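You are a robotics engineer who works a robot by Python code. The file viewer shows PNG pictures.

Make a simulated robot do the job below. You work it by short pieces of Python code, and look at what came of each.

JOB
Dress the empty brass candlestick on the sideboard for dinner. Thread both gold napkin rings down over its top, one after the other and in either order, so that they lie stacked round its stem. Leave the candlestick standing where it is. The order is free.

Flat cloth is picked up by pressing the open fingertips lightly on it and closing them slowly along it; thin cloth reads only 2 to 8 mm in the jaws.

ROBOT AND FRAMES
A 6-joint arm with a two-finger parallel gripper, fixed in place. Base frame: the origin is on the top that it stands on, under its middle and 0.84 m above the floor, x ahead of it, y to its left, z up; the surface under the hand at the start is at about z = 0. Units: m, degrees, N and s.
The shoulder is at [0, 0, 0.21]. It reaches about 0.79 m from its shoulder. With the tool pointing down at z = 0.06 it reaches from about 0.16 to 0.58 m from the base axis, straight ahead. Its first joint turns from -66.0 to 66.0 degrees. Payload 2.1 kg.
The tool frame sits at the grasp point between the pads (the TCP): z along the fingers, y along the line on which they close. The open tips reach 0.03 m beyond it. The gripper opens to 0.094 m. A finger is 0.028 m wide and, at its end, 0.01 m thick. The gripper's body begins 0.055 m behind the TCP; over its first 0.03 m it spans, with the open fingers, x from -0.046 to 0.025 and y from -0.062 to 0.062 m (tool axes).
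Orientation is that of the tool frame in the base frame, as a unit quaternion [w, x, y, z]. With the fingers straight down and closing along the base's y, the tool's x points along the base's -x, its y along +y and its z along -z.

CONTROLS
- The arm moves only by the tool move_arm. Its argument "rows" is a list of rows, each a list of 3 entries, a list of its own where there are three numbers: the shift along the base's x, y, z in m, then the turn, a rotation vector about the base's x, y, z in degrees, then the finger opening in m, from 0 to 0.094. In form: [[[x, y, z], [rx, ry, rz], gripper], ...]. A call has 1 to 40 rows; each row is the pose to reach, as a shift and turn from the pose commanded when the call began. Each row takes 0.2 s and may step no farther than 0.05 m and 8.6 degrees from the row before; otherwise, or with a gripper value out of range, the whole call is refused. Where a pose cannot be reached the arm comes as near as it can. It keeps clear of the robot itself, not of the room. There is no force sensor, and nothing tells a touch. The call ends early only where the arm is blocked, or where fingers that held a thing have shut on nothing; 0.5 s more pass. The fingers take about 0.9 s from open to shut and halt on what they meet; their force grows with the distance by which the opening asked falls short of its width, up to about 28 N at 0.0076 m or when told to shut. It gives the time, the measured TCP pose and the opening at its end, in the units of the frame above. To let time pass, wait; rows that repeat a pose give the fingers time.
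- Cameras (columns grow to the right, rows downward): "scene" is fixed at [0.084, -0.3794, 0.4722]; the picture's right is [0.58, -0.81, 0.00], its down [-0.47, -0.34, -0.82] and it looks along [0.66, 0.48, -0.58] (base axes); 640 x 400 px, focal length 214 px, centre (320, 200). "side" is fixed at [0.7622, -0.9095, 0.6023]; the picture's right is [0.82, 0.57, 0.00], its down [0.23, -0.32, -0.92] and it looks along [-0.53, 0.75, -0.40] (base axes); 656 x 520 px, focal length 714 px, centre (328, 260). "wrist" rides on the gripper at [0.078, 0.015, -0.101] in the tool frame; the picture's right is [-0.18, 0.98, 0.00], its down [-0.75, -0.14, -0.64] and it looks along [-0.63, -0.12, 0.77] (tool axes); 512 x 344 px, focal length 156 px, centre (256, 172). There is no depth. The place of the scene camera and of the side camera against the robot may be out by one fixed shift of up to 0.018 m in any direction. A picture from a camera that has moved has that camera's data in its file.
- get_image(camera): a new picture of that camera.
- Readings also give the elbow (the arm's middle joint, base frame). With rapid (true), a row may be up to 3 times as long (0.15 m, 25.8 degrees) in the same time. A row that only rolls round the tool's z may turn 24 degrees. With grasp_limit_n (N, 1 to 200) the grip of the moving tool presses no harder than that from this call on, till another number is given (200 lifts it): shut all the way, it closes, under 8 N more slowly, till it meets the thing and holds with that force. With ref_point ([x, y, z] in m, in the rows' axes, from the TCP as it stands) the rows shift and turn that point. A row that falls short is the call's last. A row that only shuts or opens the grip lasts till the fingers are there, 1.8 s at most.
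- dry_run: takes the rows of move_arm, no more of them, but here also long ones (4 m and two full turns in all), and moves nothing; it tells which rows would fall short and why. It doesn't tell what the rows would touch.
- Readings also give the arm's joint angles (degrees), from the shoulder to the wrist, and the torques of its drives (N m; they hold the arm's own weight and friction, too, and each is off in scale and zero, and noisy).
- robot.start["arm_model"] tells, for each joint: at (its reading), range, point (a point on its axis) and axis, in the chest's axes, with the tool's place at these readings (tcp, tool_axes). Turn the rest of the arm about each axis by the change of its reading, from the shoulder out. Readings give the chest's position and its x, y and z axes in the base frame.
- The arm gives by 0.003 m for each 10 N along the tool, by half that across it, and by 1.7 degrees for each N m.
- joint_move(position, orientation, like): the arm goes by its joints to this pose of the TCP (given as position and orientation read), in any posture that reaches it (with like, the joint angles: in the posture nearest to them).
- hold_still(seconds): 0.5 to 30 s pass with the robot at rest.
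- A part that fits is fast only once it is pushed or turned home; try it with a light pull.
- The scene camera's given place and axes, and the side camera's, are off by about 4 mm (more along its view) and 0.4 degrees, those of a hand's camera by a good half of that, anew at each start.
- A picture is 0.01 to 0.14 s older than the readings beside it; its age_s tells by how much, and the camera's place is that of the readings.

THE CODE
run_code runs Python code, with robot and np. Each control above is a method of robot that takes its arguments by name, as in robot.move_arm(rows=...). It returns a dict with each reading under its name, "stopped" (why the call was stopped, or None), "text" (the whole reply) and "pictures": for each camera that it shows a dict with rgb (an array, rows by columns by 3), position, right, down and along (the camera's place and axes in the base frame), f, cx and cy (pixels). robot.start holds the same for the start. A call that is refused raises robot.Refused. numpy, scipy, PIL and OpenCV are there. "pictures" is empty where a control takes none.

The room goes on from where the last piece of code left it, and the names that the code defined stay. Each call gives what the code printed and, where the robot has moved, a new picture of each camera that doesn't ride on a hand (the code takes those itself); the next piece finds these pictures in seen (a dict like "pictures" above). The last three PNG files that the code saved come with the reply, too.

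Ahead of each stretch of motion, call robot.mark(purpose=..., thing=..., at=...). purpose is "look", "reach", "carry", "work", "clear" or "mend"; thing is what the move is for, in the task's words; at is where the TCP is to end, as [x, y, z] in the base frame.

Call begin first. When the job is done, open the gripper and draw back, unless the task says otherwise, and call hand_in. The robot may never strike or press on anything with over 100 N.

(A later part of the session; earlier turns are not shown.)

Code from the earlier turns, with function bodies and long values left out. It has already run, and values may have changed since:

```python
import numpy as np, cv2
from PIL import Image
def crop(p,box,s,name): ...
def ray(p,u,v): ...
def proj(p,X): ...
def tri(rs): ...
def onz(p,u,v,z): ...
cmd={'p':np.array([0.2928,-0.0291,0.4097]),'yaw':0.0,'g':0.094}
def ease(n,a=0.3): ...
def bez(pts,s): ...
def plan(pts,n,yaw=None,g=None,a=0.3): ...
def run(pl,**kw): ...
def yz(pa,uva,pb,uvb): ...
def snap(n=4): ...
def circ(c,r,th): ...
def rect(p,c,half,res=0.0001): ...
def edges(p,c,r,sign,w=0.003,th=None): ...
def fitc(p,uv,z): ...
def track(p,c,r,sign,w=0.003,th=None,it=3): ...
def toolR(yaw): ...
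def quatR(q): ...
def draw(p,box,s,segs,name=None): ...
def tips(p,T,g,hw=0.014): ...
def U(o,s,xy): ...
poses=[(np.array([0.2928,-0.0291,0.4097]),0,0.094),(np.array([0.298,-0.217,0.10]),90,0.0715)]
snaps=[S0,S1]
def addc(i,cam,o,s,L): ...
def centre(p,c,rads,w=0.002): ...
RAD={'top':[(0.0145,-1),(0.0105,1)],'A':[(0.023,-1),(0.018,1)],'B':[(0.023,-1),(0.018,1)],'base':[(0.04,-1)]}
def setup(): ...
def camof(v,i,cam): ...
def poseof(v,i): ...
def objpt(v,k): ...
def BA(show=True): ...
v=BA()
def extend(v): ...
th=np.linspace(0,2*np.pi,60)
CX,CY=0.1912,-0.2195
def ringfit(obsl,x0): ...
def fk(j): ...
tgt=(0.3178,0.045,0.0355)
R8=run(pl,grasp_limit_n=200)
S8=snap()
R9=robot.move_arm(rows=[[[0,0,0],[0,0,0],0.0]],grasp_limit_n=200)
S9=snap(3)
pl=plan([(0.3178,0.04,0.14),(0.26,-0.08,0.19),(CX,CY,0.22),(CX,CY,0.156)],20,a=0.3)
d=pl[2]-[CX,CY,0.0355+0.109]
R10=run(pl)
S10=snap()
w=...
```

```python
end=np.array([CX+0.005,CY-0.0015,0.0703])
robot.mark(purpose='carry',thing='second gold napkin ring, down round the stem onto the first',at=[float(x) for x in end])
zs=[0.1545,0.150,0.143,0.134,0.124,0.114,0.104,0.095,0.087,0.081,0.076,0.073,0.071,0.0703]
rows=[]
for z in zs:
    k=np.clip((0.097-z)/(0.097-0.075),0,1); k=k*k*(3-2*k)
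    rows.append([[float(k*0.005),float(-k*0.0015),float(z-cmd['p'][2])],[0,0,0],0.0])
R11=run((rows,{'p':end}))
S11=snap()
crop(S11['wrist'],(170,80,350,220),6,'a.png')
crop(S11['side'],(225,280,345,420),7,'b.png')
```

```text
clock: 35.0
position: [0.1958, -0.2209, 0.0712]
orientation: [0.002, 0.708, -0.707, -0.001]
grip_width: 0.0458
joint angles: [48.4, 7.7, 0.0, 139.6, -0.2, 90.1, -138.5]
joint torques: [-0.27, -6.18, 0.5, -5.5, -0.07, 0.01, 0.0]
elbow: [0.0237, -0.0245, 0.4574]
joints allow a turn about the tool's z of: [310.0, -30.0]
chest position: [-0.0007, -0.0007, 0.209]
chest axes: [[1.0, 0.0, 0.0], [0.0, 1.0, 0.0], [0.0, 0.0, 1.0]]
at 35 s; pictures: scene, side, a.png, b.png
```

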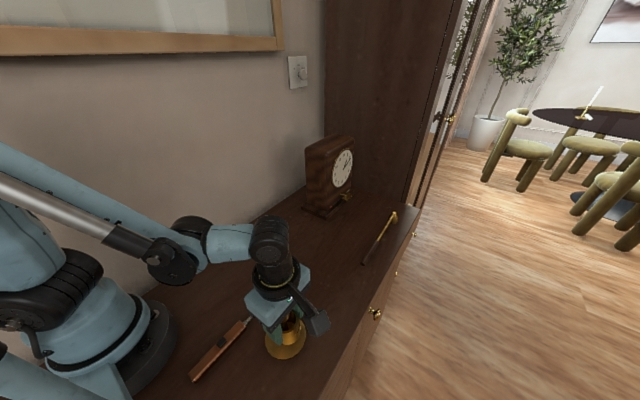

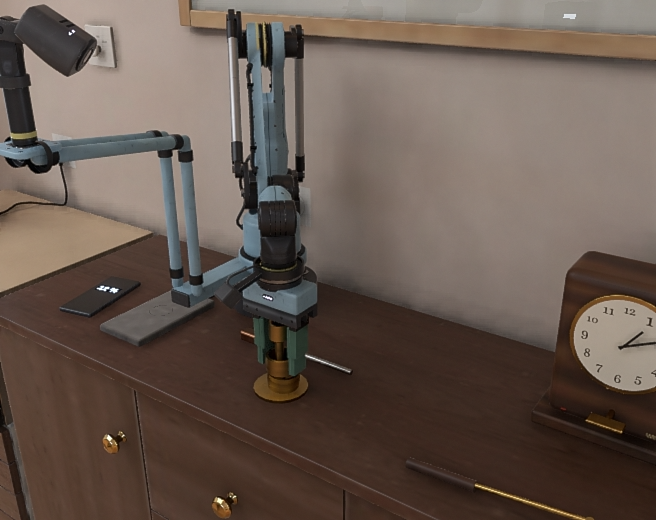

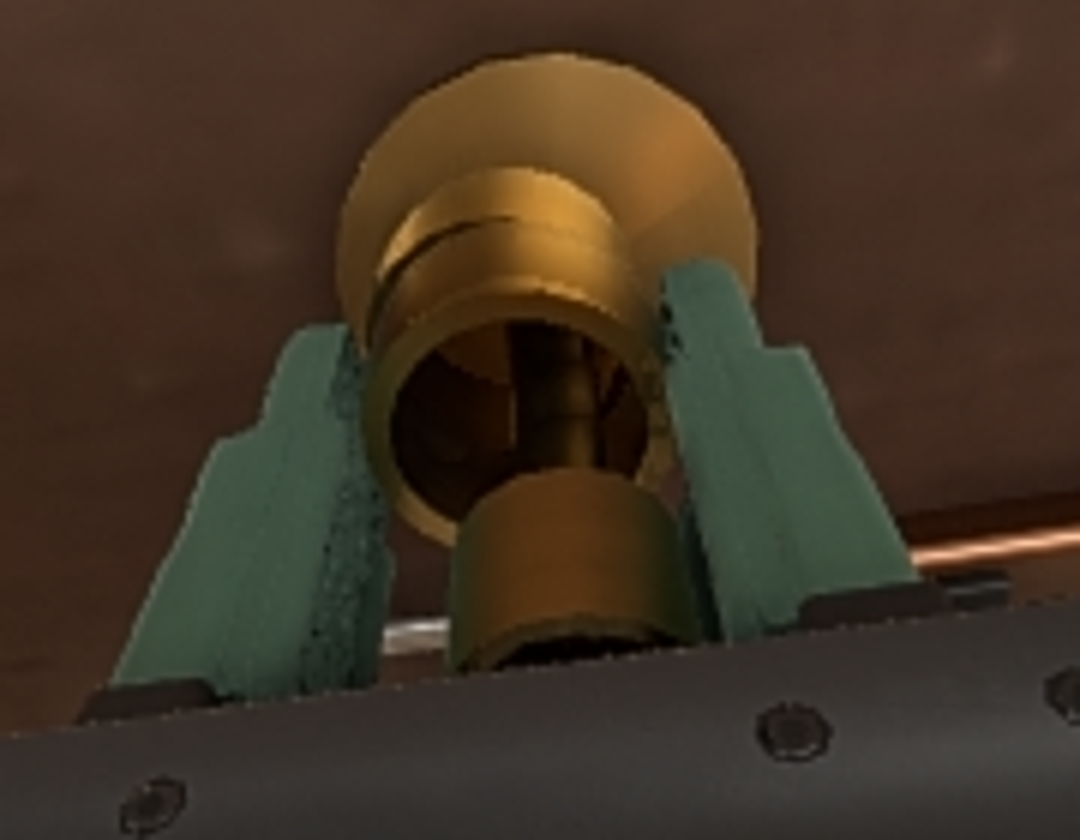

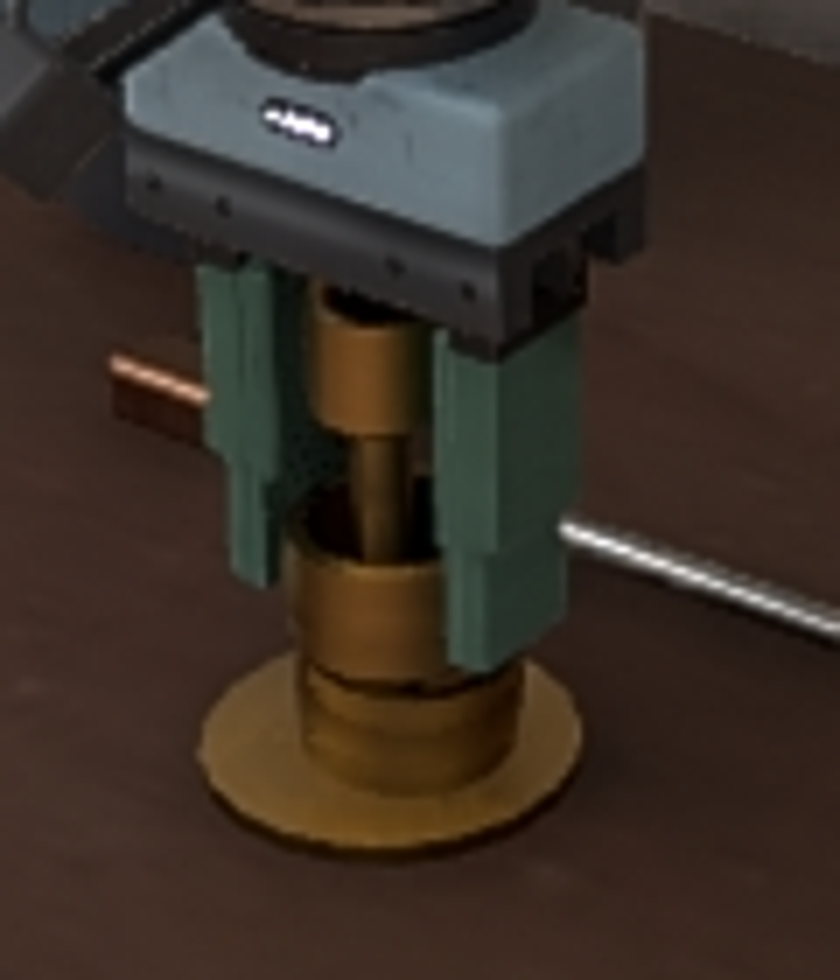

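```python
fin=(0.225,-0.185,0.22)
robot.mark(purpose='clear',thing='second gold napkin ring on the candlestick',at=list(fin))
cmd['g']=0.07
pl=plan([(end[0],end[1],0.15),(end[0],end[1],0.19),fin],9,g=0.094,a=0.35)
pl[0].insert(0,[[0,0,0],[0,0,0],0.07])
for row in pl[0]: row[2]=min(row[2],0.094)
R12=run(pl)
S12=snap()
i=len(poses)-1
for cam in ['scene','side']:
    p=camof(v,i,cam); p['rgb']=S12[cam]['rgb']
    print(cam,centre(camof(v,0,cam),objpt(v,'top'),RAD['top'])[2],centre(p,objpt(v,'top'),RAD['top'])[2])
a=draw(S12['side'],(240,305,320,410),8,[]);b=draw(S12['scene'],(258,292,312,362),12,[]);Image.fromarray(np.hstack([a,b])).save('a.png')
crop(S12['wrist'],(220,40,360,150),7,'b.png')
```

```text
clock: 38.2
position: [0.225, -0.1844, 0.2214]
orientation: [0.001, 0.708, -0.707, -0.001]
grip_width: 0.092
joint angles: [39.1, -12.8, 0.0, 98.6, -0.1, 90.1, -129.2]
joint torques: [0.67, -4.68, 0.39, -7.11, 0.0, -0.05, -0.08]
elbow: [-0.0435, 0.0343, 0.4543]
joints allow a turn about the tool's z of: [300.0, -40.0]
chest position: [-0.0007, -0.0007, 0.209]
chest axes: [[1.0, 0.0, 0.0], [0.0, 1.0, 0.0], [0.0, 0.0, 1.0]]
scene [ 0.1907 -0.2199  0.1089] [ 0.1907 -0.2199  0.1089]
side [ 0.1909 -0.2199  0.1089] [ 0.191  -0.22    0.1089]
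at 38 s; pictures: scene, side, a.png, b.png
```

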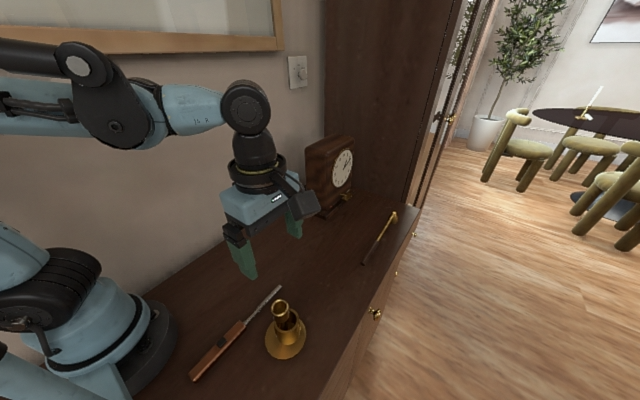

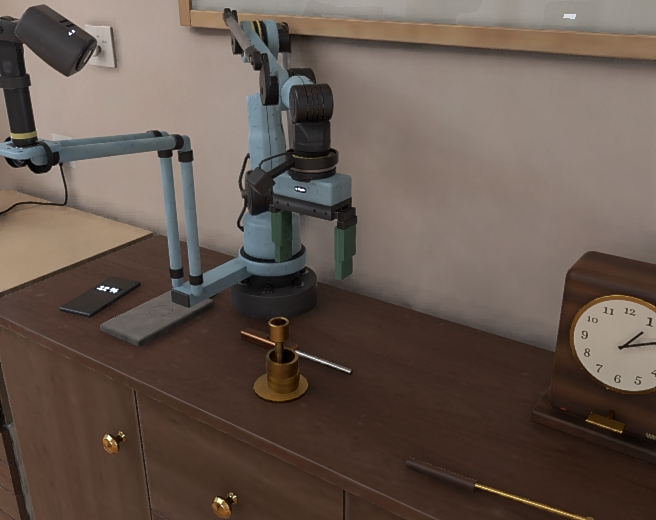

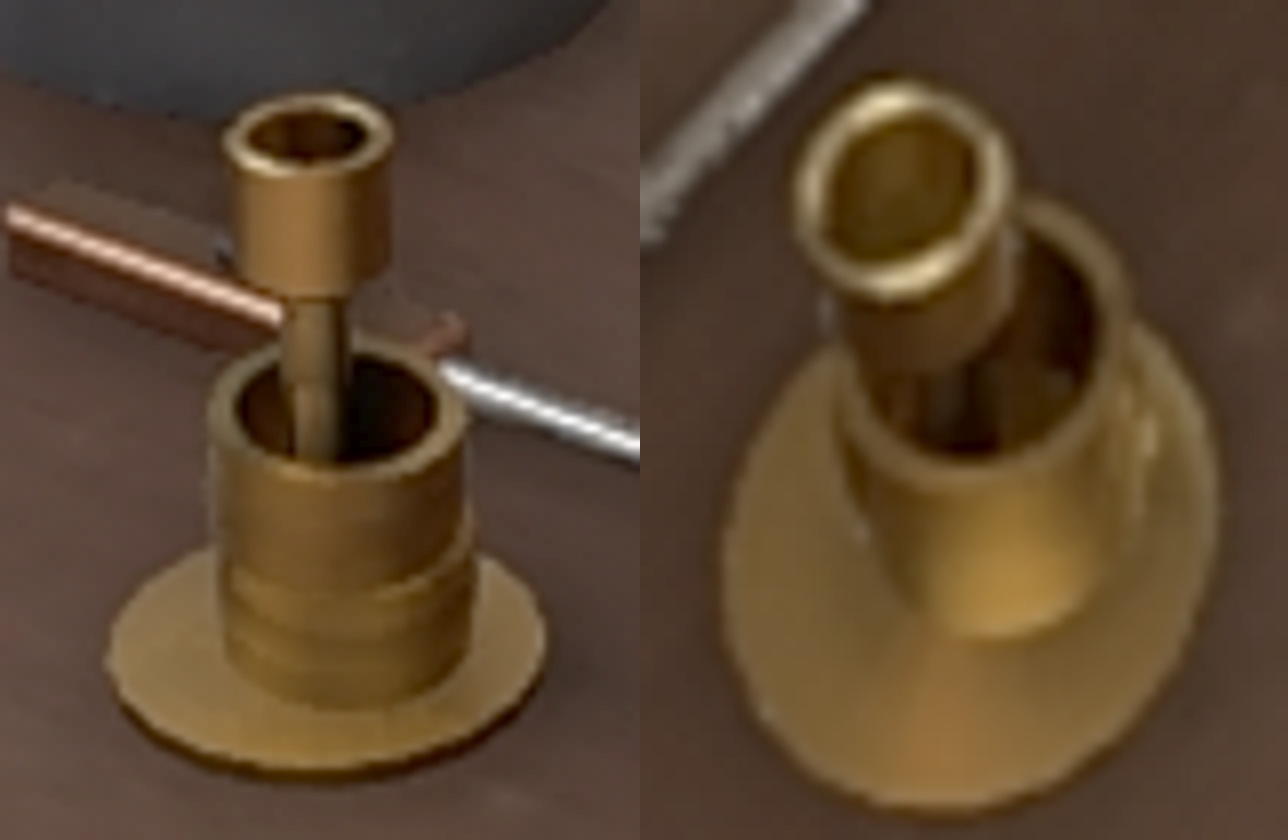

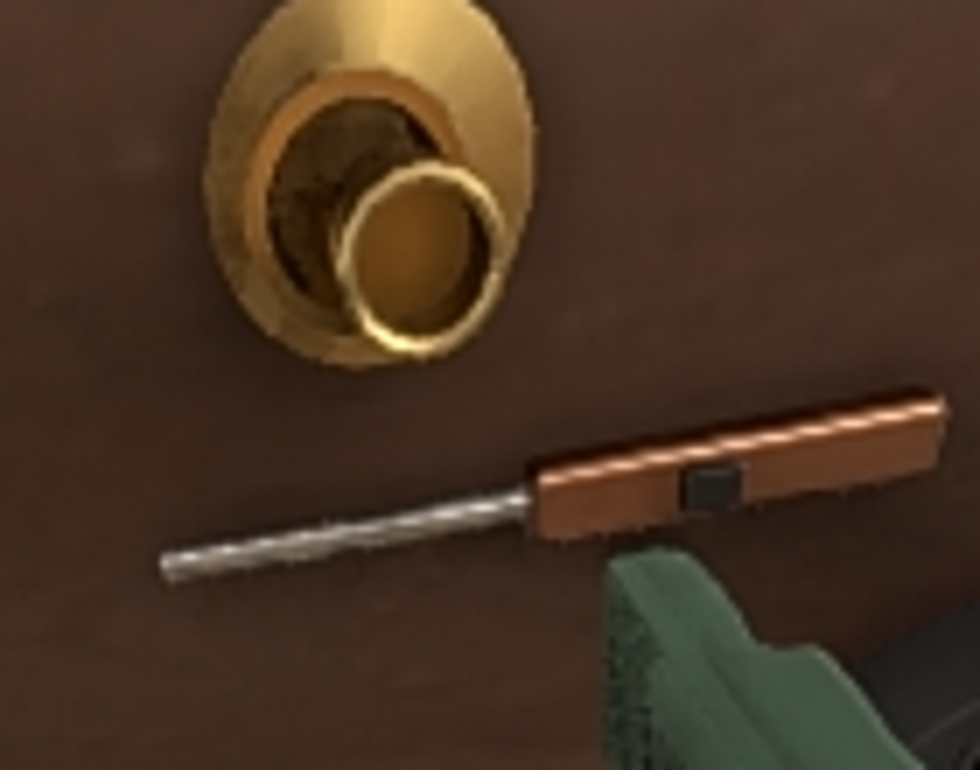

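Request:
hand_in()

```text
Handed in.
```

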